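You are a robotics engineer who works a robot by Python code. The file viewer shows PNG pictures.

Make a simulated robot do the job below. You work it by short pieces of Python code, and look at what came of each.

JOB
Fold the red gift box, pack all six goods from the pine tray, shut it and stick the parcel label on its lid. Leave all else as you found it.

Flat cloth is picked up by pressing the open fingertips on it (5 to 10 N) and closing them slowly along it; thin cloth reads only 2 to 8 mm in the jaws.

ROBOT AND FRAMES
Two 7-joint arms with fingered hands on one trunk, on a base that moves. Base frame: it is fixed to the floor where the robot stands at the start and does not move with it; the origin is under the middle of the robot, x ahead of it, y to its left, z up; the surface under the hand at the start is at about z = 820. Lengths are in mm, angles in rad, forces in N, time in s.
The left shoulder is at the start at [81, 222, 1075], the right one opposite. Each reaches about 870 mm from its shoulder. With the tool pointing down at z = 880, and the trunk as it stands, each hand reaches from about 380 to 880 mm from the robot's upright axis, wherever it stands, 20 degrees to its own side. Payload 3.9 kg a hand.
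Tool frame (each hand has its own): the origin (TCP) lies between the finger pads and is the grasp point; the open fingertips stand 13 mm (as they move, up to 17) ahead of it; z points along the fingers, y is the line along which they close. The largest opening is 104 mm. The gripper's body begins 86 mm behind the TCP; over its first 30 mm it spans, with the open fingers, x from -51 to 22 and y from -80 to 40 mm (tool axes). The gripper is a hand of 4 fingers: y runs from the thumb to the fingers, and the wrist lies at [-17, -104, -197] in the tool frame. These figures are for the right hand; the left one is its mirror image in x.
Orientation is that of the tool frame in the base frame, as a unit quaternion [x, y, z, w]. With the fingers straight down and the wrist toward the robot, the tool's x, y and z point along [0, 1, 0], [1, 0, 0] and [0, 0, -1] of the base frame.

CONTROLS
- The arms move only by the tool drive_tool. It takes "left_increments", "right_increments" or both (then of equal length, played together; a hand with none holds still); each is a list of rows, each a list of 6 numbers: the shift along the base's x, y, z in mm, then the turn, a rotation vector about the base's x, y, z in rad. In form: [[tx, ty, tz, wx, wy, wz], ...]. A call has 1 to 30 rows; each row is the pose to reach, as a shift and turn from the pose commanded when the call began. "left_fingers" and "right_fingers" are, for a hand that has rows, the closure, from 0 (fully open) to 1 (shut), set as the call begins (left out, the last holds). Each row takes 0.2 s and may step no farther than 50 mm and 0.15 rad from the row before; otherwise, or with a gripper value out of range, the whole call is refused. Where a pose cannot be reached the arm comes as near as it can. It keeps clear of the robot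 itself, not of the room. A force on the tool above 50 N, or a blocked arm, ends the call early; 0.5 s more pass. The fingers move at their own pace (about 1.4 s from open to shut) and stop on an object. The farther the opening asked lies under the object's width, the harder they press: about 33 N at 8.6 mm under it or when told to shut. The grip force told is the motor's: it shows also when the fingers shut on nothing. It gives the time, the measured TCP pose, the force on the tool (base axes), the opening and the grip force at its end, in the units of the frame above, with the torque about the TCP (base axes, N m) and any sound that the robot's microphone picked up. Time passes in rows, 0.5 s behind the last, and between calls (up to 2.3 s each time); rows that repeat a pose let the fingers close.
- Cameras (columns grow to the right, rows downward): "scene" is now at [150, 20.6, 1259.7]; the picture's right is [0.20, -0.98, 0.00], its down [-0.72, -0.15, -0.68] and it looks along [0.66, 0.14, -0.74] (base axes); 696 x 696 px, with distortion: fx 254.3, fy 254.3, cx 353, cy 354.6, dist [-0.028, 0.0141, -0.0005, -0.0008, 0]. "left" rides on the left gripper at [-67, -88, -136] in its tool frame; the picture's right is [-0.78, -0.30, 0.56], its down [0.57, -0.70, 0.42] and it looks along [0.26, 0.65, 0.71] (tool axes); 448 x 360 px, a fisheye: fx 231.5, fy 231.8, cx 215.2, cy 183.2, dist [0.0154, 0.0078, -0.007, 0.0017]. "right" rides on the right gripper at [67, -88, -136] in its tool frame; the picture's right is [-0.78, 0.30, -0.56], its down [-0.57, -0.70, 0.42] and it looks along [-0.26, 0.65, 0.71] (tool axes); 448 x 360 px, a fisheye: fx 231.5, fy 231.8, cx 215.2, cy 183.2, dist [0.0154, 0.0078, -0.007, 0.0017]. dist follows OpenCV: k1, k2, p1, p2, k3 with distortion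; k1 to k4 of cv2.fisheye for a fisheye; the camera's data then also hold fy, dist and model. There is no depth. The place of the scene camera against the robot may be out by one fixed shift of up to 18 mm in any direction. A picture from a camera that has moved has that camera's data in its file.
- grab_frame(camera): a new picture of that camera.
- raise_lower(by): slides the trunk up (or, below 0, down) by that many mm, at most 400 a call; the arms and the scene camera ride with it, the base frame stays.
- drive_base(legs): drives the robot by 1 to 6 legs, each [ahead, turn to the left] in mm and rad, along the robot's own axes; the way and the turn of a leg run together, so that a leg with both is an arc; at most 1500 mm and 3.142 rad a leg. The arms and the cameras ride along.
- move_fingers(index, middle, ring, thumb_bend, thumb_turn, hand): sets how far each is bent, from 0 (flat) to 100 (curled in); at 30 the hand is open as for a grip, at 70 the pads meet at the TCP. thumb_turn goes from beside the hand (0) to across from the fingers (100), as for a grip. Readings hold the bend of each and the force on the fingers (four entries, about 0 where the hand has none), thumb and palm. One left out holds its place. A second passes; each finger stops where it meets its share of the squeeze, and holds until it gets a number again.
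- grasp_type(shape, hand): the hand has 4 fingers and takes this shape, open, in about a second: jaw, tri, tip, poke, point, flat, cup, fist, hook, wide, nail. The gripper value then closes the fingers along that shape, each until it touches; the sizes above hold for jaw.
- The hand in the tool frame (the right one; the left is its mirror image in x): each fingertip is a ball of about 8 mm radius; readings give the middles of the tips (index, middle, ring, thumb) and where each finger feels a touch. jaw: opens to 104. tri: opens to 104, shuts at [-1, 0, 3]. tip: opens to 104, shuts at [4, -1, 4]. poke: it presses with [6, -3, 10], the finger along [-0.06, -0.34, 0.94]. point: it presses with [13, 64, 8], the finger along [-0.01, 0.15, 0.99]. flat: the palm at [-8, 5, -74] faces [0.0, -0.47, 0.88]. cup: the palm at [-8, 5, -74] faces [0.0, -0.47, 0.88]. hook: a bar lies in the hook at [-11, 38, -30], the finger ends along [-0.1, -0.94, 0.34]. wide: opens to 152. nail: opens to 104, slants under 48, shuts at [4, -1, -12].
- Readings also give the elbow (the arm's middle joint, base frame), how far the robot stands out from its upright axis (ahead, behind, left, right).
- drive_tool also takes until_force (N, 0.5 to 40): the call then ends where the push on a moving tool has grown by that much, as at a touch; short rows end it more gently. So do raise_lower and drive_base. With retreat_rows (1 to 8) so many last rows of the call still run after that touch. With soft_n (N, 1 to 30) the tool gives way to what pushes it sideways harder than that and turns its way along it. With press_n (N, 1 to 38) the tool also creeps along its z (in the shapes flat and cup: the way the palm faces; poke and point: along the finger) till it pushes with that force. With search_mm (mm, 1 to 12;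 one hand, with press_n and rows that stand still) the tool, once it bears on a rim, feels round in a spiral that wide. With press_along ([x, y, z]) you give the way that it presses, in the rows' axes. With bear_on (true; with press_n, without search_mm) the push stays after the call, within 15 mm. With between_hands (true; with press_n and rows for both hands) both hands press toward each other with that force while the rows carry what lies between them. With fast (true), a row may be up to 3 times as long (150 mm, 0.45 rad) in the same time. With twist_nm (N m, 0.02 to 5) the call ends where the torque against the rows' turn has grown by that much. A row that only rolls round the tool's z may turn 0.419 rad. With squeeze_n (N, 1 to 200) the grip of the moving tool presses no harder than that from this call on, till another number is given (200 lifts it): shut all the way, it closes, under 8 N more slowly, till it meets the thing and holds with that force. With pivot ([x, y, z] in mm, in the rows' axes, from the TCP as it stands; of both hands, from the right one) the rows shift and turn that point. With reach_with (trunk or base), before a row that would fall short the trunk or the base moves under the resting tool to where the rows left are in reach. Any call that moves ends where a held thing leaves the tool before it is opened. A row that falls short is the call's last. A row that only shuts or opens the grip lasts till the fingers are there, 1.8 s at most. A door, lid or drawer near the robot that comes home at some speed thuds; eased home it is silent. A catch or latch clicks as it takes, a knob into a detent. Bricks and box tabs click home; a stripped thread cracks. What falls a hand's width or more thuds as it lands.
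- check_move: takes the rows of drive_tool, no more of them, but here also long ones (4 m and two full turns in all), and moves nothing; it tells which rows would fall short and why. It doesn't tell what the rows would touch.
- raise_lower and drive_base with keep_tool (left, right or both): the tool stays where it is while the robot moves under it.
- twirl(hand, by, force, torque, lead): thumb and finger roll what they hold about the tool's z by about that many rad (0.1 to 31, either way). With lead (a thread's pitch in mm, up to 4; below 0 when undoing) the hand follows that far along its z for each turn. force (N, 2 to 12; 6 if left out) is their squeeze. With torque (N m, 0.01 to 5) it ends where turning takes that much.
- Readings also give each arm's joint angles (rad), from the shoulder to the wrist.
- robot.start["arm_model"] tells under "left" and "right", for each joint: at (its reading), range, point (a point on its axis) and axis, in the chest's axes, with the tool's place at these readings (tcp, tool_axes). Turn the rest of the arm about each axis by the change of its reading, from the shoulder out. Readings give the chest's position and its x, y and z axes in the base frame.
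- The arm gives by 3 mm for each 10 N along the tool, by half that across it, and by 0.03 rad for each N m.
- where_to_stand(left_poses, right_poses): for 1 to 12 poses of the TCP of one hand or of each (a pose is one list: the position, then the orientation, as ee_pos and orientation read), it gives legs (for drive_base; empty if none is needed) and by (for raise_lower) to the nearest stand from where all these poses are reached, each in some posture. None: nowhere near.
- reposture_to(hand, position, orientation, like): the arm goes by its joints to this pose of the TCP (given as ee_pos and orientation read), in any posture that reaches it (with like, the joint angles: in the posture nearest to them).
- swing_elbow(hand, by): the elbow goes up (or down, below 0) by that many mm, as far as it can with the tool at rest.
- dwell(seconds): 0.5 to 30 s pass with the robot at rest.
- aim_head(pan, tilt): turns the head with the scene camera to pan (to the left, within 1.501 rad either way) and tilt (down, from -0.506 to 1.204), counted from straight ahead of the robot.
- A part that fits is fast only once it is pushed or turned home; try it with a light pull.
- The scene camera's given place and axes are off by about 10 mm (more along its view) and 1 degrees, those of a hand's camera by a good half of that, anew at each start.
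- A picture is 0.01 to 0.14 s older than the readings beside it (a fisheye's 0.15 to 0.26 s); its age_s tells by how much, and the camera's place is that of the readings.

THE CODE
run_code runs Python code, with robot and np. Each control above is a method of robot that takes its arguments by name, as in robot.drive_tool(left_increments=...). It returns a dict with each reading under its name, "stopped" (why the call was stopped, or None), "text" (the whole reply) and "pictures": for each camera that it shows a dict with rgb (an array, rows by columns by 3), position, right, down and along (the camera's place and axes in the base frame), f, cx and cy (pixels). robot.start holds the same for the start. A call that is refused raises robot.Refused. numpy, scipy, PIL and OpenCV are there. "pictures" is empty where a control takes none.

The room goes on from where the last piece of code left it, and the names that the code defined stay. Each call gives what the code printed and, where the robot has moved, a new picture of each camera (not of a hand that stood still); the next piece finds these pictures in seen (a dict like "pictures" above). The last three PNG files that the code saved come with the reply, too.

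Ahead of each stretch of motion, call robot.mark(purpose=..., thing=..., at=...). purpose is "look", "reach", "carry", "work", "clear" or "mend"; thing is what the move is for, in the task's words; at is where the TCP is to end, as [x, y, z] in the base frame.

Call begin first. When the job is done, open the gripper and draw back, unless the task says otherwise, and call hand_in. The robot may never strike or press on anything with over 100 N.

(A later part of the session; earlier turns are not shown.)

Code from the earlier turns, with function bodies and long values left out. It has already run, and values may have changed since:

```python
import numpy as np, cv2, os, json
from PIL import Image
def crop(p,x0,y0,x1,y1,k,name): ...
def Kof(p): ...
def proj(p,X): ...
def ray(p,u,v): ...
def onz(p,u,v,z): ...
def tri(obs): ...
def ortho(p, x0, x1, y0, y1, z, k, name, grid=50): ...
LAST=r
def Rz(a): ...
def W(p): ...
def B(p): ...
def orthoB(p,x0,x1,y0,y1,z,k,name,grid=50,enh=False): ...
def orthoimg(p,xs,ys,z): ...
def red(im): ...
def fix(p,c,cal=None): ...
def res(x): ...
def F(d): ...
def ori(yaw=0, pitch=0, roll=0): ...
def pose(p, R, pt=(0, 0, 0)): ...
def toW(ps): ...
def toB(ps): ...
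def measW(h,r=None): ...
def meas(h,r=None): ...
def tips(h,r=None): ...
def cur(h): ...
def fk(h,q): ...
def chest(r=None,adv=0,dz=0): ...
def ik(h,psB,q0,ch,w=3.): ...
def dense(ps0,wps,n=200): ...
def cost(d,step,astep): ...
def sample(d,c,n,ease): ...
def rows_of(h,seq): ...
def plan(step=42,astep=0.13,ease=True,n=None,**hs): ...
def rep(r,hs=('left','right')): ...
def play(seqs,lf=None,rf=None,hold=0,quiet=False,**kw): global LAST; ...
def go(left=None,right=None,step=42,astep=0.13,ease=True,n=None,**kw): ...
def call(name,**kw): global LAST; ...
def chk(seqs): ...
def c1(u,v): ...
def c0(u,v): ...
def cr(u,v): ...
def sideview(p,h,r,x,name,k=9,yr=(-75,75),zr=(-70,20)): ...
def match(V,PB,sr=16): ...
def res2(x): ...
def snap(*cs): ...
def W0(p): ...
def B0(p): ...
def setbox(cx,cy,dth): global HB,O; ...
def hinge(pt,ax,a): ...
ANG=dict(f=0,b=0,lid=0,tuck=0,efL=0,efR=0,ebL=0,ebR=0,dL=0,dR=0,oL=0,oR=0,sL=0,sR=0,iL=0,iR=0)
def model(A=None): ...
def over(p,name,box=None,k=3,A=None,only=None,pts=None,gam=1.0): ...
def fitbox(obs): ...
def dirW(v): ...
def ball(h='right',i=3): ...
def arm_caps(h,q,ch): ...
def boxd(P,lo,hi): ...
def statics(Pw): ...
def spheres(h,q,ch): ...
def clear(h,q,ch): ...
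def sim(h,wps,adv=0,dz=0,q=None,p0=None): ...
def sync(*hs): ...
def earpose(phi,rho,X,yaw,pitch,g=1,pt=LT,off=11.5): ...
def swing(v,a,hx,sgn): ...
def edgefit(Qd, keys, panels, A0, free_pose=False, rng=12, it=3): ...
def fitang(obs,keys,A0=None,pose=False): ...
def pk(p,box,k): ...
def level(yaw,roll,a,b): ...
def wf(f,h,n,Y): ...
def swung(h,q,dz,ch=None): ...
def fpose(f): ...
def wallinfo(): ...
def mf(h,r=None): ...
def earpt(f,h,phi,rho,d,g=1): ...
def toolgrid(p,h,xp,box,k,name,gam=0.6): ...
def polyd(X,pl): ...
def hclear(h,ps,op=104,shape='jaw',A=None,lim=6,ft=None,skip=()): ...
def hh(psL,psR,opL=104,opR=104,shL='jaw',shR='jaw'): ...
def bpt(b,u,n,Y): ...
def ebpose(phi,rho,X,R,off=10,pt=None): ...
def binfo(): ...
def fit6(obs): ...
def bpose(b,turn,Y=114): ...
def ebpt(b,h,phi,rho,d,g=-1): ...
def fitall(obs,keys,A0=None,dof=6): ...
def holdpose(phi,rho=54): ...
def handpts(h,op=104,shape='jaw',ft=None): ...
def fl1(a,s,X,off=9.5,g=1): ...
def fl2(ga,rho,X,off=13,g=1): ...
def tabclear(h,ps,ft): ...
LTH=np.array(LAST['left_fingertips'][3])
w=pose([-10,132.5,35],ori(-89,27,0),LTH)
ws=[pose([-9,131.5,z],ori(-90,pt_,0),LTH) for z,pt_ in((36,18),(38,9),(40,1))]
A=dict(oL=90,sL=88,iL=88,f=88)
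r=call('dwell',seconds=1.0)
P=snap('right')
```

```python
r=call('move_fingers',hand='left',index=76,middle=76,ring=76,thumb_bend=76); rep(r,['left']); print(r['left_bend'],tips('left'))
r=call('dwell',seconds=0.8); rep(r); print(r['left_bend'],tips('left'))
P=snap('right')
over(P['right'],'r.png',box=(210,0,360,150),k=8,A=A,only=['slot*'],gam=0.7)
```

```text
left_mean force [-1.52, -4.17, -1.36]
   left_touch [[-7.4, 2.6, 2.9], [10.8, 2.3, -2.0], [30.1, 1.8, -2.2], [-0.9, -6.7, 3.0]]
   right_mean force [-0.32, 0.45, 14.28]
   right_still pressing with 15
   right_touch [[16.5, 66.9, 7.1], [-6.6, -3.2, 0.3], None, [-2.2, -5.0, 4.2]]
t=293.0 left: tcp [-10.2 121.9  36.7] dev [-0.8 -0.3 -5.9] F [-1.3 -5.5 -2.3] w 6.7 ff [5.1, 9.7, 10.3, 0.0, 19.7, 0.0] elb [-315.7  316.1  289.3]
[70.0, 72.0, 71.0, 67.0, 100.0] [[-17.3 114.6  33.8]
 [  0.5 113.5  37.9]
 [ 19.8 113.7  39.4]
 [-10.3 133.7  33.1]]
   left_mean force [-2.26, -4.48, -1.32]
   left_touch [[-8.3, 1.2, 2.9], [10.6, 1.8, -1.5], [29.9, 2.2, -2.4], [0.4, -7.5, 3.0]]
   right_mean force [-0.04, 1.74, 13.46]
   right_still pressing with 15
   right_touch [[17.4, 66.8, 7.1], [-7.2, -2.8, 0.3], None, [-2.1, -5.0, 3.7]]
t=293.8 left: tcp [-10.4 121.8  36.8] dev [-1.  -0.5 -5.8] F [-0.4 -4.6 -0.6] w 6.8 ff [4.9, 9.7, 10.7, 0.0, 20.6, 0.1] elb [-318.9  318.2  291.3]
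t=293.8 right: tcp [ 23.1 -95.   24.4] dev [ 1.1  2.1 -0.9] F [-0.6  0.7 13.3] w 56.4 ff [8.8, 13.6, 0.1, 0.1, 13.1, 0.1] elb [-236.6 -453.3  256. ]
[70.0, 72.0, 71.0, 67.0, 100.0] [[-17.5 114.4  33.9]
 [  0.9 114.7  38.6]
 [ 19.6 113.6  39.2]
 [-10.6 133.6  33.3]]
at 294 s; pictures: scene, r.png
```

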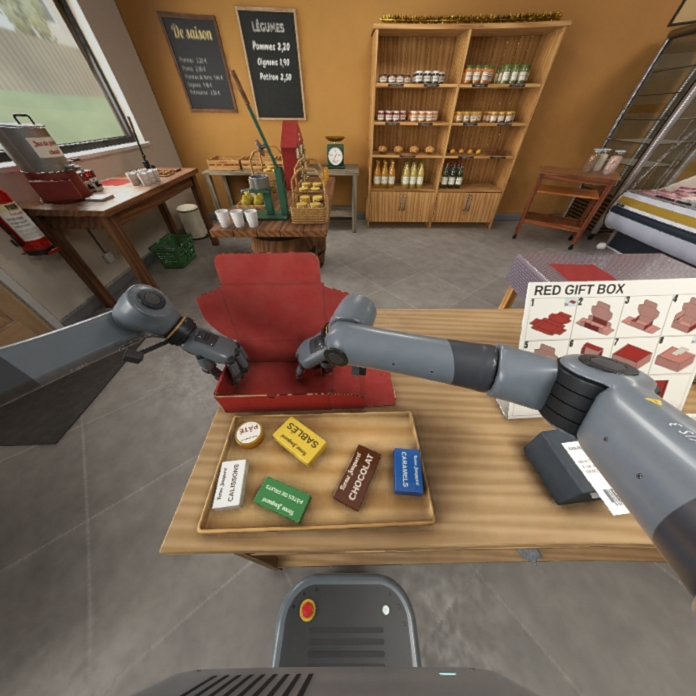

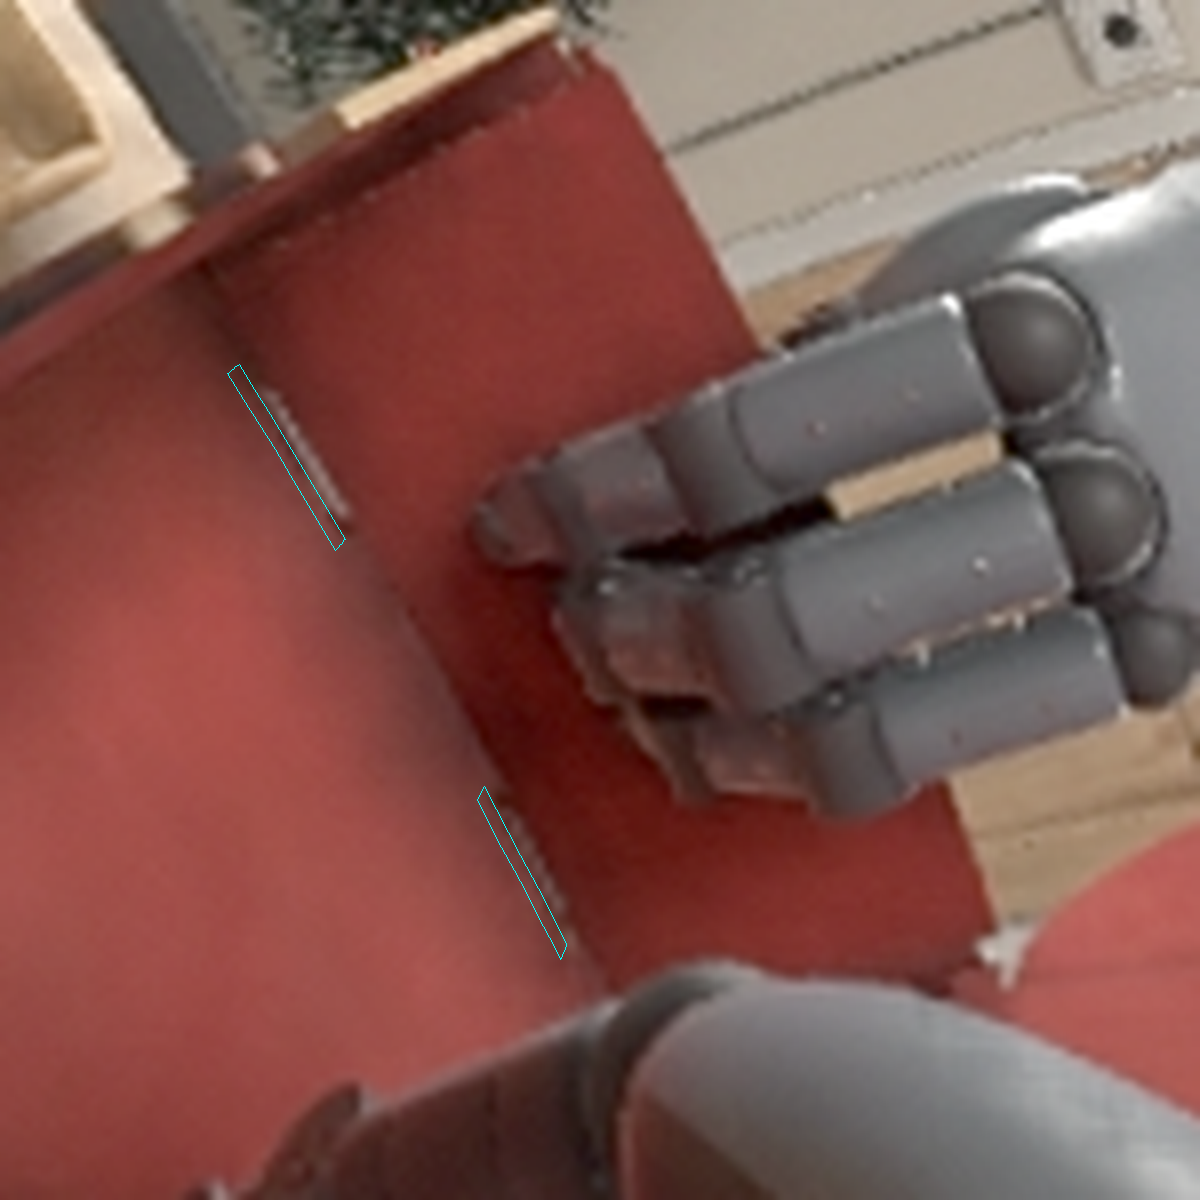

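```python
pL,RL=cur('left')
r=play({'left':[(pL+[0,1.5,0],RL)]*9},press_n=16,press_along=[0,0,-1]); print(tips('left'),mf('right'))
P=snap('right','left')
over(P['right'],'r.png',box=(210,0,360,150),k=8,A=A,only=['slot*'],gam=0.7)
over(P['left'],'l.png',box=(90,130,330,310),k=5,A=A,only=['oL','sL'],gam=0.7)
```

```text
left_mean force [-4.69, -3.64, 14.05]
   left_touch [[-7.3, 1.6, 2.3], [10.5, 1.6, -1.8], [29.6, 1.4, -2.7], [0.3, -7.7, 3.1]]
   right_mean force [1.63, 0.05, 14.17]
   right_still pressing with 15
   right_touch [[17.9, 68.2, 5.7], [-7.0, -2.8, -1.2], None, [-0.8, -4.2, 3.6]]
   left joints allow a turn about the tool's z of [4.887, -1.047]
t=295.9 left: tcp [ -9.7 120.4  35.8] dev [0. 0. 0.] F [-3.6 -4.3 14. ] w 6.5 ff [6.1, 10.8, 11.8, 0.1, 24.0, 0.1] elb [-317.8  320.3  289.2]
[[-16.8 113.4  34.6]
 [  1.6 113.3  37.7]
 [ 20.5 114.3  39. ]
 [ -9.7 133.3  32.3]] [ 1.6  0.5 14.2]
at 296 s; pictures: scene, r.png, l.png
```

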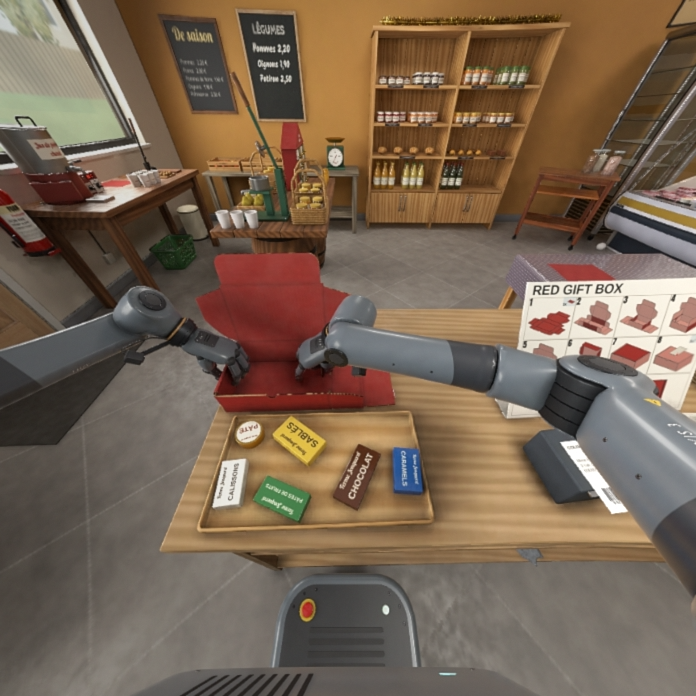

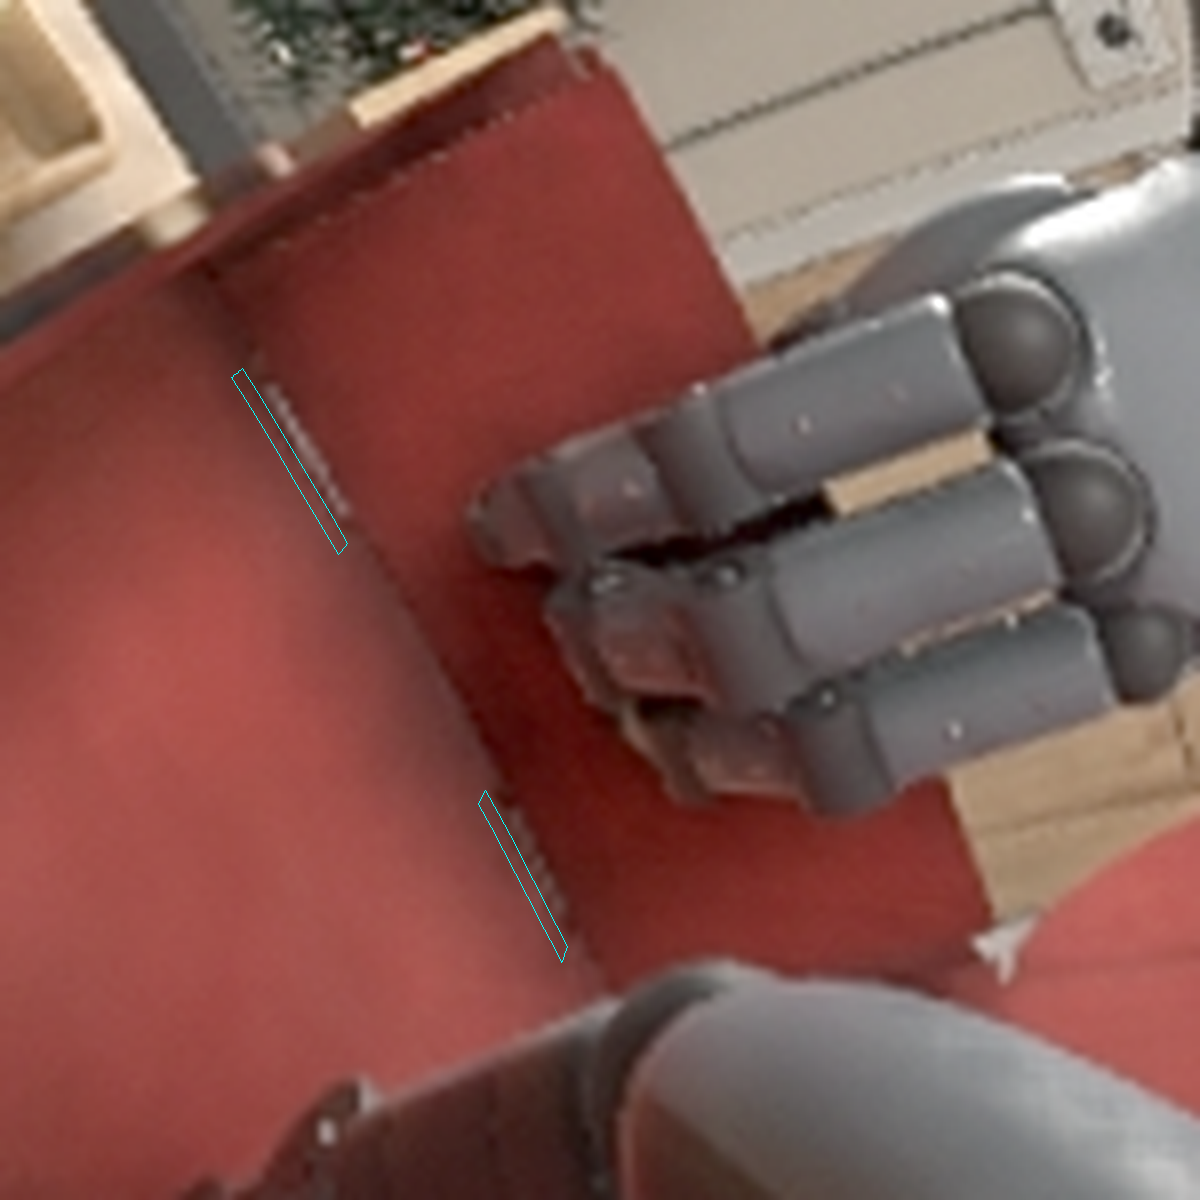

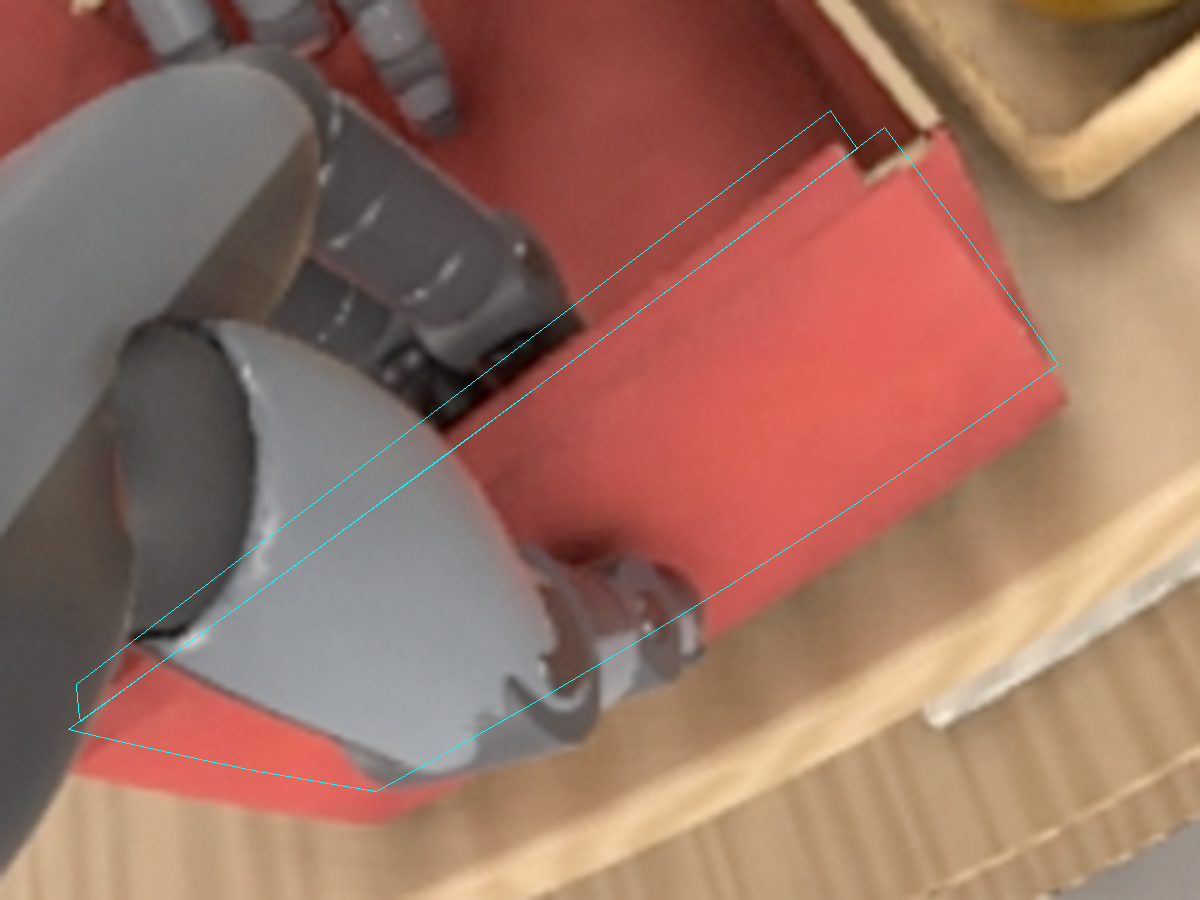

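```python
print([k for k in robot.start.keys()]); print(LAST['text'])
im=P['right']['rgb']; 
I=(255*(im[30:130,228:300]/255.)**0.6).astype(np.uint8); Image.fromarray(I).resize((72*12,100*12),Image.BICUBIC).save('r.png')
I=(255*(P['left']['rgb'][135:200,225:300]/255.)**0.9).astype(np.uint8); Image.fromarray(I).resize((75*14,65*14),Image.BICUBIC).save('l.png')
```

```text
['stopped', 'text', 't', 'left_ee_pos', 'left_orientation', 'left_ft_force', 'left_torque', 'left_gripper_width', 'left_gripper_force', 'left_shape', 'left_bend', 'left_finger forces', 'left_fingertips', 'left_joint angles', 'left_elbow', 'right_ee_pos', 'right_orientation', 'right_ft_force', 'right_torque', 'right_gripper_width', 'right_gripper_force', 'right_shape', 'right_bend', 'right_finger forces', 'right_fingertips', 'right_joint angles', 'right_elbow', 'trunk travel left (down, up)', 'robot x, y, heading', 'stands out', 'chest position', 'chest axes', 'head pan, tilt', 'pictures', 'arm_model']
t: 295.9
left_ee_pos: [910.3, 596.5, 855.8]
left_orientation: [0.99, -0.142, 0.0, 0.008]
left_ft_force: [-4.6, -3.2, 14.0]
left_mean force: [-4.69, -3.64, 14.05]
left_torque: [0.22, -0.03, -0.41]
left_gripper_width: 6.5
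left_gripper_force: 26.6
left_shape: fingers
left_bend: [71.0, 72.0, 71.0, 67.0, 100.0]
left_finger forces: [6.1, 10.8, 11.8, 0.1, 24.0, 0.1]
left_fingertips: [[-7.0, 7.1, 1.3], [11.4, 6.9, -1.8], [30.3, 5.7, -3.0], [-0.2, -13.0, 3.3]]
left_touch: [[-7.3, 1.6, 2.3], [10.5, 1.6, -1.8], [29.6, 1.4, -2.7], [0.3, -7.7, 3.1]]
left_joint angles: [0.766, 1.199, -0.977, 1.244, -0.993, 1.227, 1.546]
left_elbow: [666.6, 871.3, 1109.2]
right_ee_pos: [883.7, 378.4, 844.4]
right_orientation: [0.117, 0.974, -0.092, 0.17]
right_ft_force: [1.8, 0.4, 15.6]
right_mean force: [1.63, 0.05, 14.17]
right_still pressing with: 15
right_torque: [0.47, -0.05, -0.13]
right_gripper_width: 57.9
right_gripper_force: 19.5
right_shape: fingers
right_bend: [30.0, 75.0, 52.0, 74.0, 100.0]
right_finger forces: [9.1, 15.2, 0.0, 0.1, 14.9, 0.1]
right_fingertips: [[13.5, 62.2, 0.1], [-10.8, 3.6, -7.3], [-32.9, 31.4, 0.0], [0.7, -9.7, 3.5]]
right_touch: [[17.9, 68.2, 5.7], [-7.0, -2.8, -1.2], -, [-0.8, -4.2, 3.6]]
right_joint angles: [1.096, 0.581, -1.236, 1.637, 1.117, -0.899, -0.485]
right_elbow: [538.3, 101.7, 1077.8]
left joints allow a turn about the tool's z of: [4.887, -1.047]
trunk travel left (down, up): [-620.0, 320.0]
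robot x, y, heading: [303.4, 500.1, -0.314]
stands out: [628.0, 244.0, 527.0, 371.0]
chest position: [300.0, 500.0, 1167.1]
chest axes: [[0.952, -0.3061, 0.0038], [0.3061, 0.952, 0.0018], [-0.0042, -0.0006, 1.0]]
head pan, tilt: [-0.002, 0.801]
at 296 s; pictures: r.png, l.png
```

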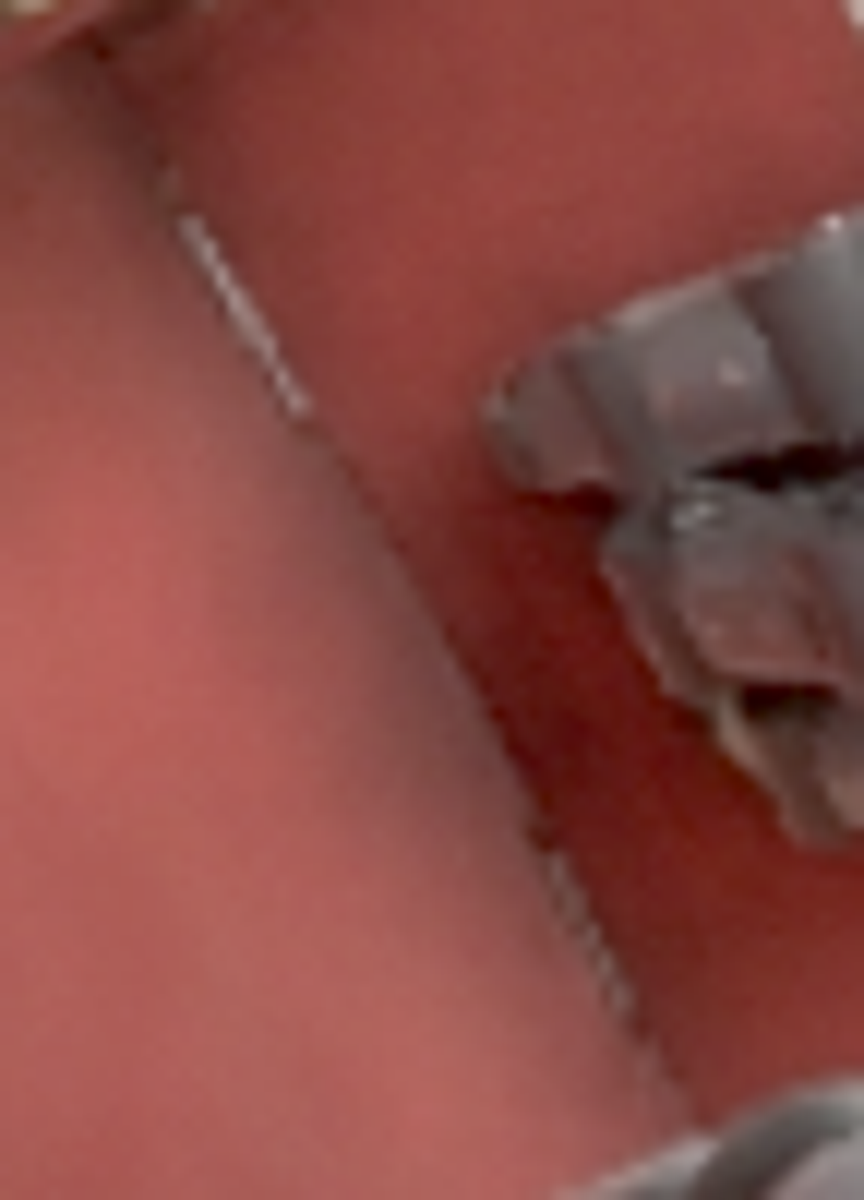

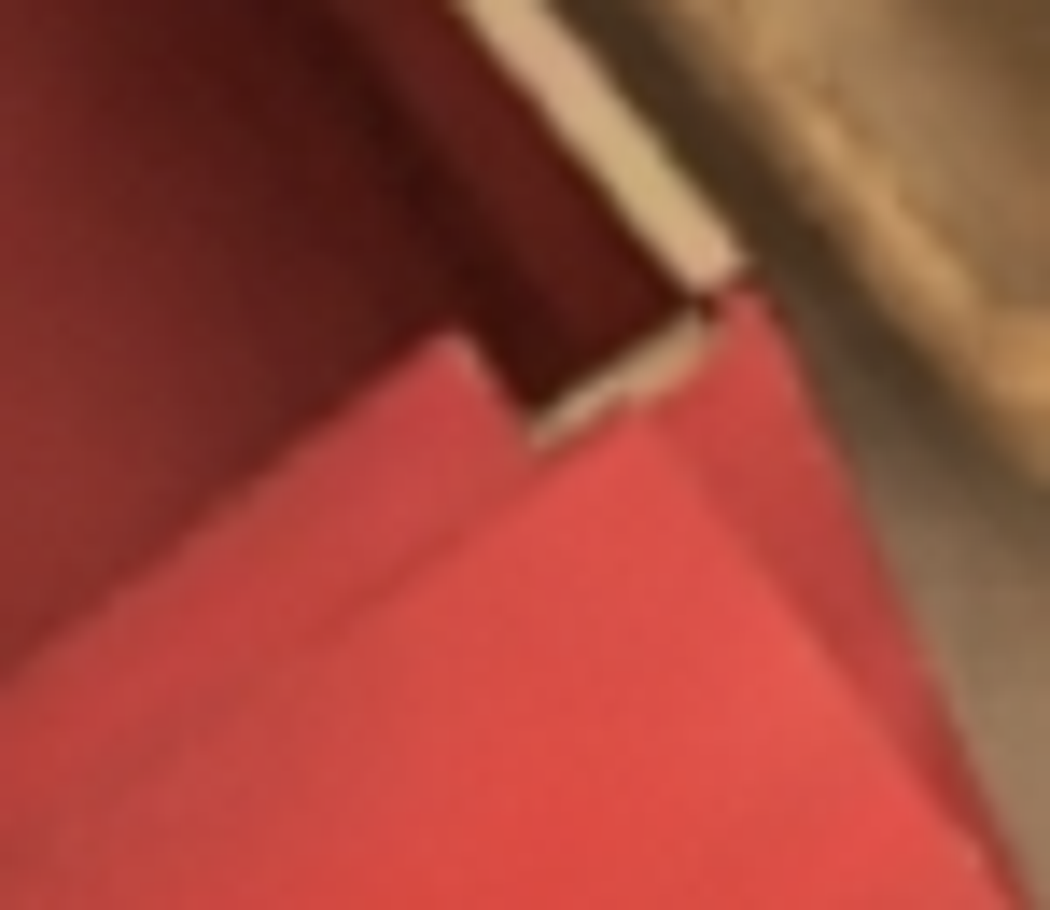

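```python
Lc=pk(P['left'],(90,130),5); Rc=pk(P['right'],(0,0),1)
obs=[Lc(1068,402)+([-80,124,0.5],),Lc(375,822)+([80,124,0.5],),Lc(940,128)+('f',5)]
over(P['right'],'r.png',k=3,A=dict(oL=90,sL=75,iL=105,f=84),only=['base','slot*','b','f','efR','iL'])
ft=np.array(LAST['left_fingertips'])
for pt_,rl in((0,-20),(10,-14),(15,-12),(20,-8),(12,-20),(20,-15)):
    R=ori(-90,pt_,rl); ps=pose([-12,114,0],R,ft[1])
    gx,gy=np.meshgrid(np.linspace(-14,38,14),np.linspace(-15,26,42)); pal=np.stack([gx,gy,-74+0.534*(gy-5)],-1).reshape(-1,3)@R.T+ps[0]
    m=abs(pal[:,1]-121.5)<1.5; zc=82-pal[m,2].min(); ps=(ps[0]+[0,0,zc],R)
    print(pt_,rl,'tips z',(ps[0]+ft@R.T)[:,2],'Y',(ps[0]+ft@R.T)[:,1],'palm X',pal[m][pal[m,2].argmin()][0].round(),{k:v for k,v in hclear('left',(ps[0]-[0,4.5,0],R),ft=ft,A=dict(oL=90,sL=75,iL=105,f=84),lim=5).items() if not k.endswith(('efL','ebL'))})
```

```text
0 -20 tips z [24.1 20.7 15.4 19.9] Y [113.8 114.  115.2 133.9] palm X 39.0 {'midT-base': 4, 'ring3-base': 4, 'ringT-base': 1, 'idxT-oL': 4, 'midT-oL': 4, 'ringT-oL': 3, 'th3-oL': 3, 'thT-oL': -3, 'palm-sL': 2, 'idx3-iL': 5, 'idxT-iL': -3, 'mid3-iL': 5, 'midT-iL': -3, 'ring3-iL': 4, 'ringT-iL': -4, 'thT-iL': 4, 'palm-iL': 2}
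10 -14 tips z [23.7 22.2 18.5 16.7] Y [113.3 114.  115.4 132.7] palm X 30.0 {'ringT-base': 4, 'midT-oL': 5, 'ringT-oL': 3, 'th3-oL': 4, 'thT-oL': -4, 'palm-sL': 4, 'idxT-iL': -2, 'mid3-iL': 5, 'midT-iL': -2, 'ring3-iL': 3, 'ringT-iL': -4, 'thT-iL': 3, 'palm-iL': 4}
15 -12 tips z [24.  23.1 20.  15.6] Y [113.  114.  115.5 131.9] palm X 28.0 {'ringT-oL': 3, 'th3-oL': 4, 'thT-oL': -5, 'palm-sL': 2, 'idxT-iL': -1, 'mid3-iL': 5, 'midT-iL': -1, 'ring3-iL': 3, 'ringT-iL': -3, 'thT-iL': 2, 'palm-iL': 2}
20 -8 tips z [21.8 22.  20.1 12.1] Y [112.8 114.  115.5 131. ] palm X 23.0 {'thT-base': 2, 'ringT-oL': 4, 'th3-oL': 3, 'thT-oL': -6, 'idx1-sL': 5, 'mid1-sL': 4, 'ring1-sL': 3, 'palm-sL': 2, 'idx1-iL': 5, 'idx3-iL': 5, 'idxT-iL': -1, 'mid1-iL': 4, 'mid3-iL': 5, 'midT-iL': -1, 'ring1-iL': 3, 'ring3-iL': 3, 'ringT-iL': -3, 'thT-iL': 1, 'palm-iL': 2}
12 -20 tips z [31.2 27.8 22.2 23.2] Y [113.2 114.  115.4 132.4] palm X 36.0 {'ringT-oL': 3, 'th3-oL': 4, 'thT-oL': -4, 'palm-sL': 3, 'idxT-iL': -1, 'mid3-iL': 5, 'midT-iL': -2, 'ring3-iL': 3, 'ringT-iL': -4, 'thT-iL': 2, 'palm-iL': 3}
20 -15 tips z [28.8 26.8 22.6 18.6] Y [112.8 114.  115.5 131. ] palm X 30.0 {'ringT-oL': 4, 'th3-oL': 3, 'thT-oL': -6, 'palm-oL': 5, 'mid1-sL': 5, 'ring1-sL': 3, 'palm-sL': 2, 'idx3-iL': 5, 'idxT-iL': -1, 'mid1-iL': 5, 'mid3-iL': 5, 'midT-iL': -1, 'ring1-iL': 3, 'ring3-iL': 3, 'ringT-iL': -3, 'thT-iL': 1, 'palm-iL': 2}
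at 296 s; pictures: r.png
```

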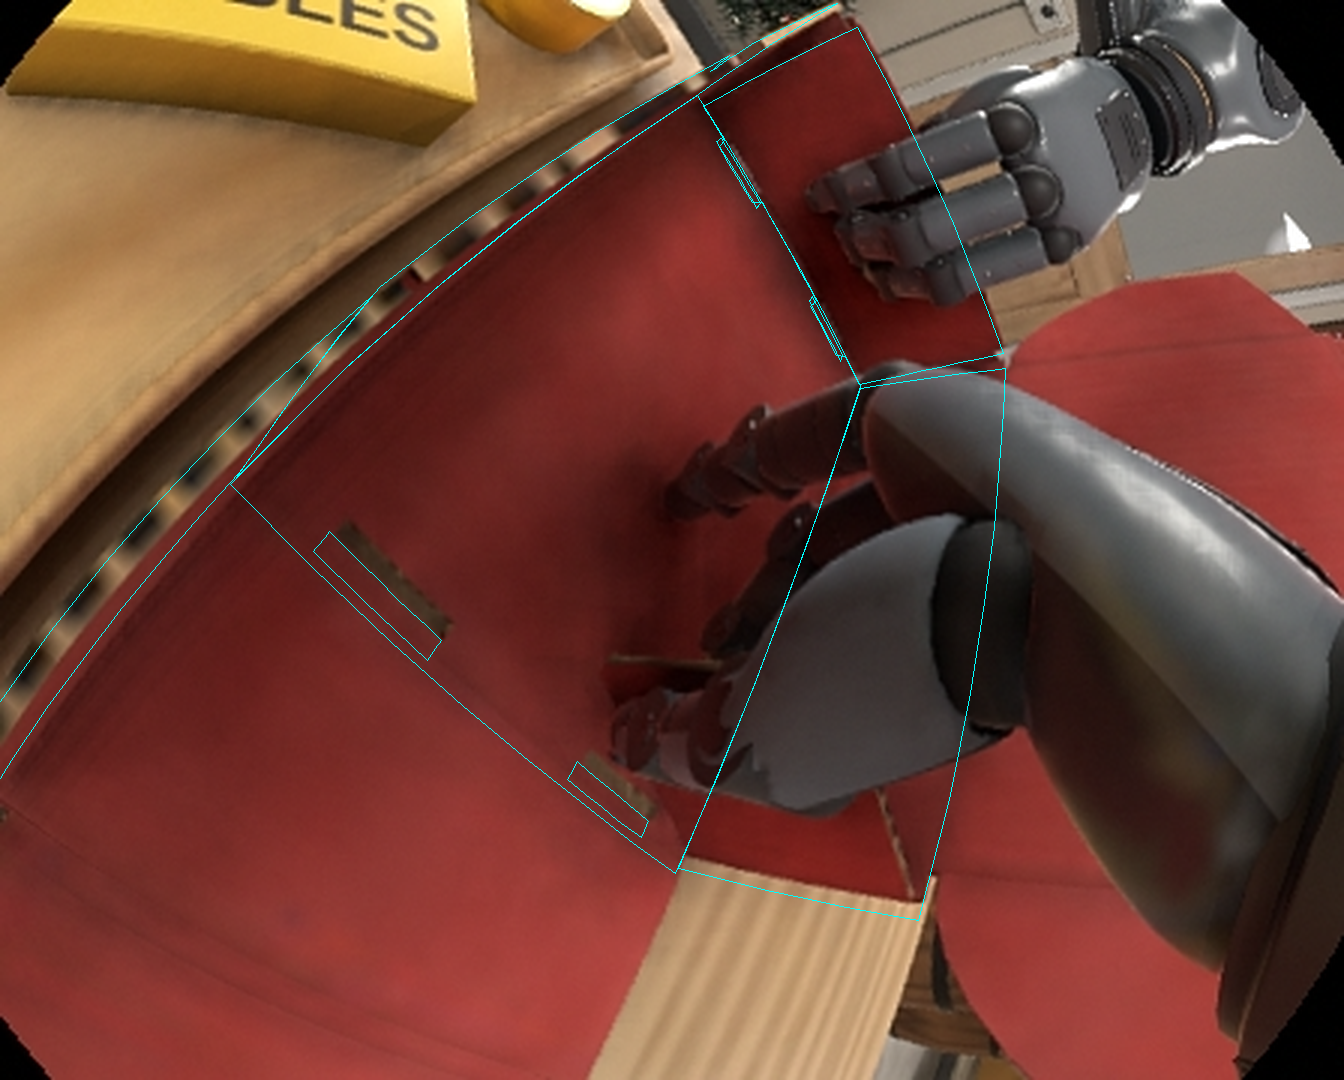

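```python
SOUNDS=[]
def _wrap(n):
    f=getattr(robot,n)
    if getattr(f,'_w',False): return
    def g(*a,**k):
        r=f(*a,**k)
        if isinstance(r,dict):
            for l in r.get('text','').split('\n'):
                if any(s in l.lower() for s in('sound','click','thud','heard','crack','microphone')): SOUNDS.append((n,r.get('t'),l)); print('!!SOUND',n,r.get('t'),l)
        return r
    g._w=True; setattr(robot,n,g)
try:
    for n in('drive_tool','grab_frame','move_fingers','dwell','grasp_type','raise_lower','drive_base','swing_elbow','aim_head'): _wrap(n)
except Exception as e: print('wrap failed',e)
setbox(0,4.5,0); ANG.update(oL=90,sL=75,iL=105,f=84,efL=90,ebL=90)
robot.mark(purpose='work',thing='red gift box: press the left wall top down till the tabs click',at=list(map(float,W([-25,118,24]))))
r=call('move_fingers',hand='left',index=67,middle=67,ring=67); rep(r,['left']); print(r['left_bend'],tips('left'))
sync('left')
ft=np.array(LAST['left_fingertips']); Rd=ori(-90,9,-19)
w1=pose([-26,128.7,32],Rd,ft[3]); w2=pose([-26,128.7,16],Rd,ft[3]); print(w2[0]+ft@Rd.T)
r=go(left=[w1],step=6,astep=0.08); print(tips('left'))
r=go(left=[w2],step=3,until_force=10); print(tips('left'))
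P=snap('right','left')
over(P['right'],'r.png',box=(210,0,360,150),k=8,only=['slot*'],gam=0.7)
```

```text
box now [-80.3 194.8   0. ] 4.9964961117006546
   left_mean force [-1.09, -0.96, 3.46]
   left_touch [[-8.6, 4.5, 3.7], [11.2, 6.1, 3.9], None, None]
   right_mean force [-1.03, -1.2, 16.01]
   right_still pressing with 15
   right_touch [[18.6, 68.1, 6.2], [-7.4, -7.5, -3.0], None, [-3.1, -10.1, 3.6]]
t=297.1 left: tcp [ -8.8 119.7  26.5] dev [ 0.9  3.8 -9.3] F [-0.7 -2.3  0.5] w 11.5 ff [1.1, 0.5, 0.1, 0.1, 0.0, 0.0] elb [-318.7  313.5  288.1]
[66.0, 66.0, 66.0, 67.0, 100.0] [[-16.7 107.3  22.8]
 [  1.8 106.7  22.1]
 [ 22.3 107.1  26.8]
 [ -8.4 132.5  23.7]]
[[-33.1 103.6  21.2]
 [-15.8 102.9  14.7]
 [  5.1 103.8  12.3]
 [-26.  128.7  16. ]]
   left_touch [None, None, None, [-0.3, -7.6, 3.9]]
   right_still pressing with 15
   right_touch [[17.7, 68.4, 6.1], [-7.3, -6.7, -2.5], None, [-3.0, -9.6, 4.1]]
   left joints allow a turn about the tool's z of [0.698, -1.047]
t=299.0 left: tcp [-24.4 117.3  35.5] dev [ 0.5  1.  -1. ] F [ 1.2  1.4 -0.3] w 12.8 ff [0.0, 0.0, 0.0, 0.1, 1.5, 0.0] elb [-285.2  280.6  268.5]
[[-32.7 104.6  36.3]
 [-14.5 104.6  31.7]
 [  4.3 105.1  27.2]
 [-26.6 132.3  30.7]]
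   left_touch [None, None, [34.6, 10.1, 8.6], [9.6, -6.7, 3.7]]
   right_still pressing with 15
   right_touch [[18.5, 68.2, 6.4], [-7.0, -7.2, -3.1], None, [-2.4, -9.0, 4.4]]
   left joints allow a turn about the tool's z of [0.698, -1.047]
t=300.9 left: tcp [-24.5 117.7  21.1] dev [0.4 1.3 0.6] F [-1.1  1.7  3.5] w 15.9 ff [0.0, 0.0, 3.4, 0.1, 2.4, 0.1] elb [-282.7  274.9  261. ]
[[-32.8 105.   21.8]
 [-14.6 104.9  17.4]
 [  4.4 106.1  12.9]
 [-16.5 131.   14.2]]
at 301 s; pictures: scene, right, left, r.png
```

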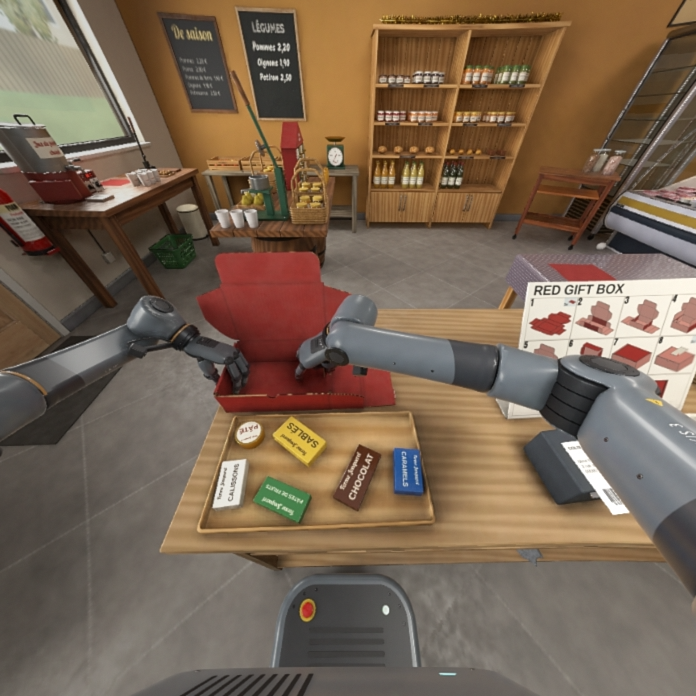

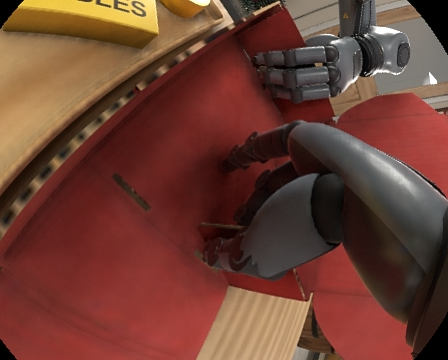

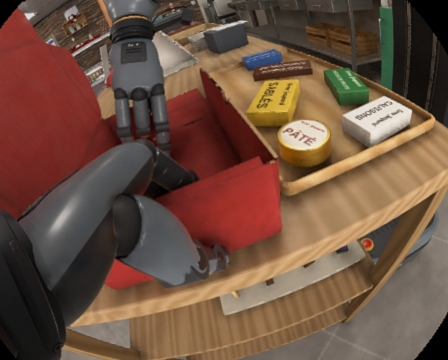

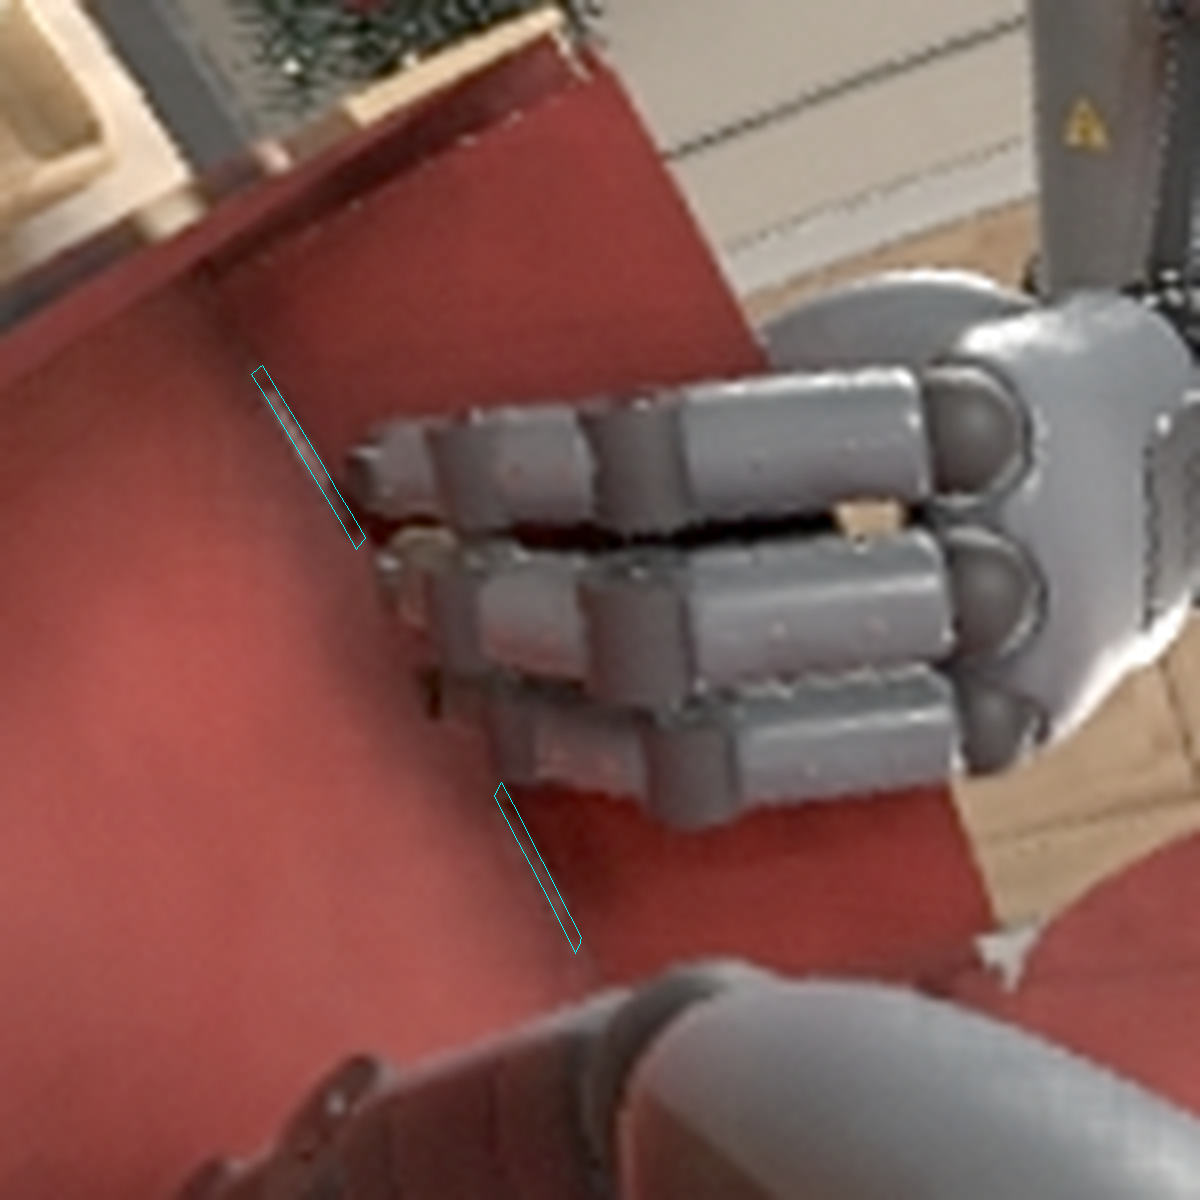

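```python
ft=np.array(LAST['left_fingertips']); pL,RL=cur('left'); Rt=ori(-90,20,-3)
w=[(pL+[0,0,25],RL),pose([-8,105,82],ori(-90,14,-10),ft[1]),pose([-2,110,100],Rt,ft[1]),pose([0,119.3,97],Rt,ft[1]),pose([0,119.3,92],Rt,ft[1])]
for x in w: print((x[0]+ft@x[1].T).round().tolist())
sim('left',w[-1:])
r=go(left=w,step=14); print(tips('left'))
P=snap('right','left')
over(P['right'],'r.png',box=(210,0,360,150),k=8,only=['slot*'],gam=0.7)
over(P['left'],'l.png',box=(90,130,330,310),k=5,only=['oL','sL'],gam=0.7)
```

```text
[[-33.0, 104.0, 46.0], [-15.0, 104.0, 42.0], [4.0, 105.0, 37.0], [-17.0, 130.0, 38.0]]
[[-27.0, 105.0, 84.0], [-8.0, 105.0, 82.0], [11.0, 106.0, 80.0], [-10.0, 131.0, 76.0]]
[[-21.0, 110.0, 99.0], [-2.0, 110.0, 100.0], [17.0, 112.0, 101.0], [-3.0, 135.0, 91.0]]
[[-19.0, 119.0, 96.0], [0.0, 119.0, 97.0], [19.0, 121.0, 98.0], [-1.0, 144.0, 88.0]]
[[-19.0, 119.0, 91.0], [0.0, 119.0, 92.0], [19.0, 121.0, 93.0], [-1.0, 144.0, 83.0]]
left [-10.8 131.8  90.4] err 0.0/0.0 q [0.68, 1.19, -0.84, 1.12, -0.7, 1.42, 1.42] elb0 [-434.2  481.   278.1] {}
STOPPED: stopped in row 3 (left hand): the held thing left the tool; the commanded pose is now the measured one
   left_touch [None, None, None, [8.5, -7.3, 2.7]]
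   right_still pressing with 15
   right_touch [[18.8, 67.5, 6.6], [-7.2, -6.8, -3.3], None, [-1.8, -9.2, 3.2]]
   left joints allow a turn about the tool's z of [0.698, -1.047]
   stopped in row 3 (left hand) the held thing left the tool; the commanded pose is now the measured one
t=301.8 left: tcp [-24.9 119.1  28.3] dev [0. 0. 0.] F [-1.5  2.4  0.6] w 15.5 ff [0.0, 0.0, 0.0, 0.0, 2.0, 0.1] elb [-282.2  280.9  266.8]
[[-33.2 106.3  29. ]
 [-14.9 106.3  24.5]
 [  3.6 106.6  20. ]
 [-18.4 132.4  22. ]]
at 302 s; pictures: scene, left, r.png, l.png
```

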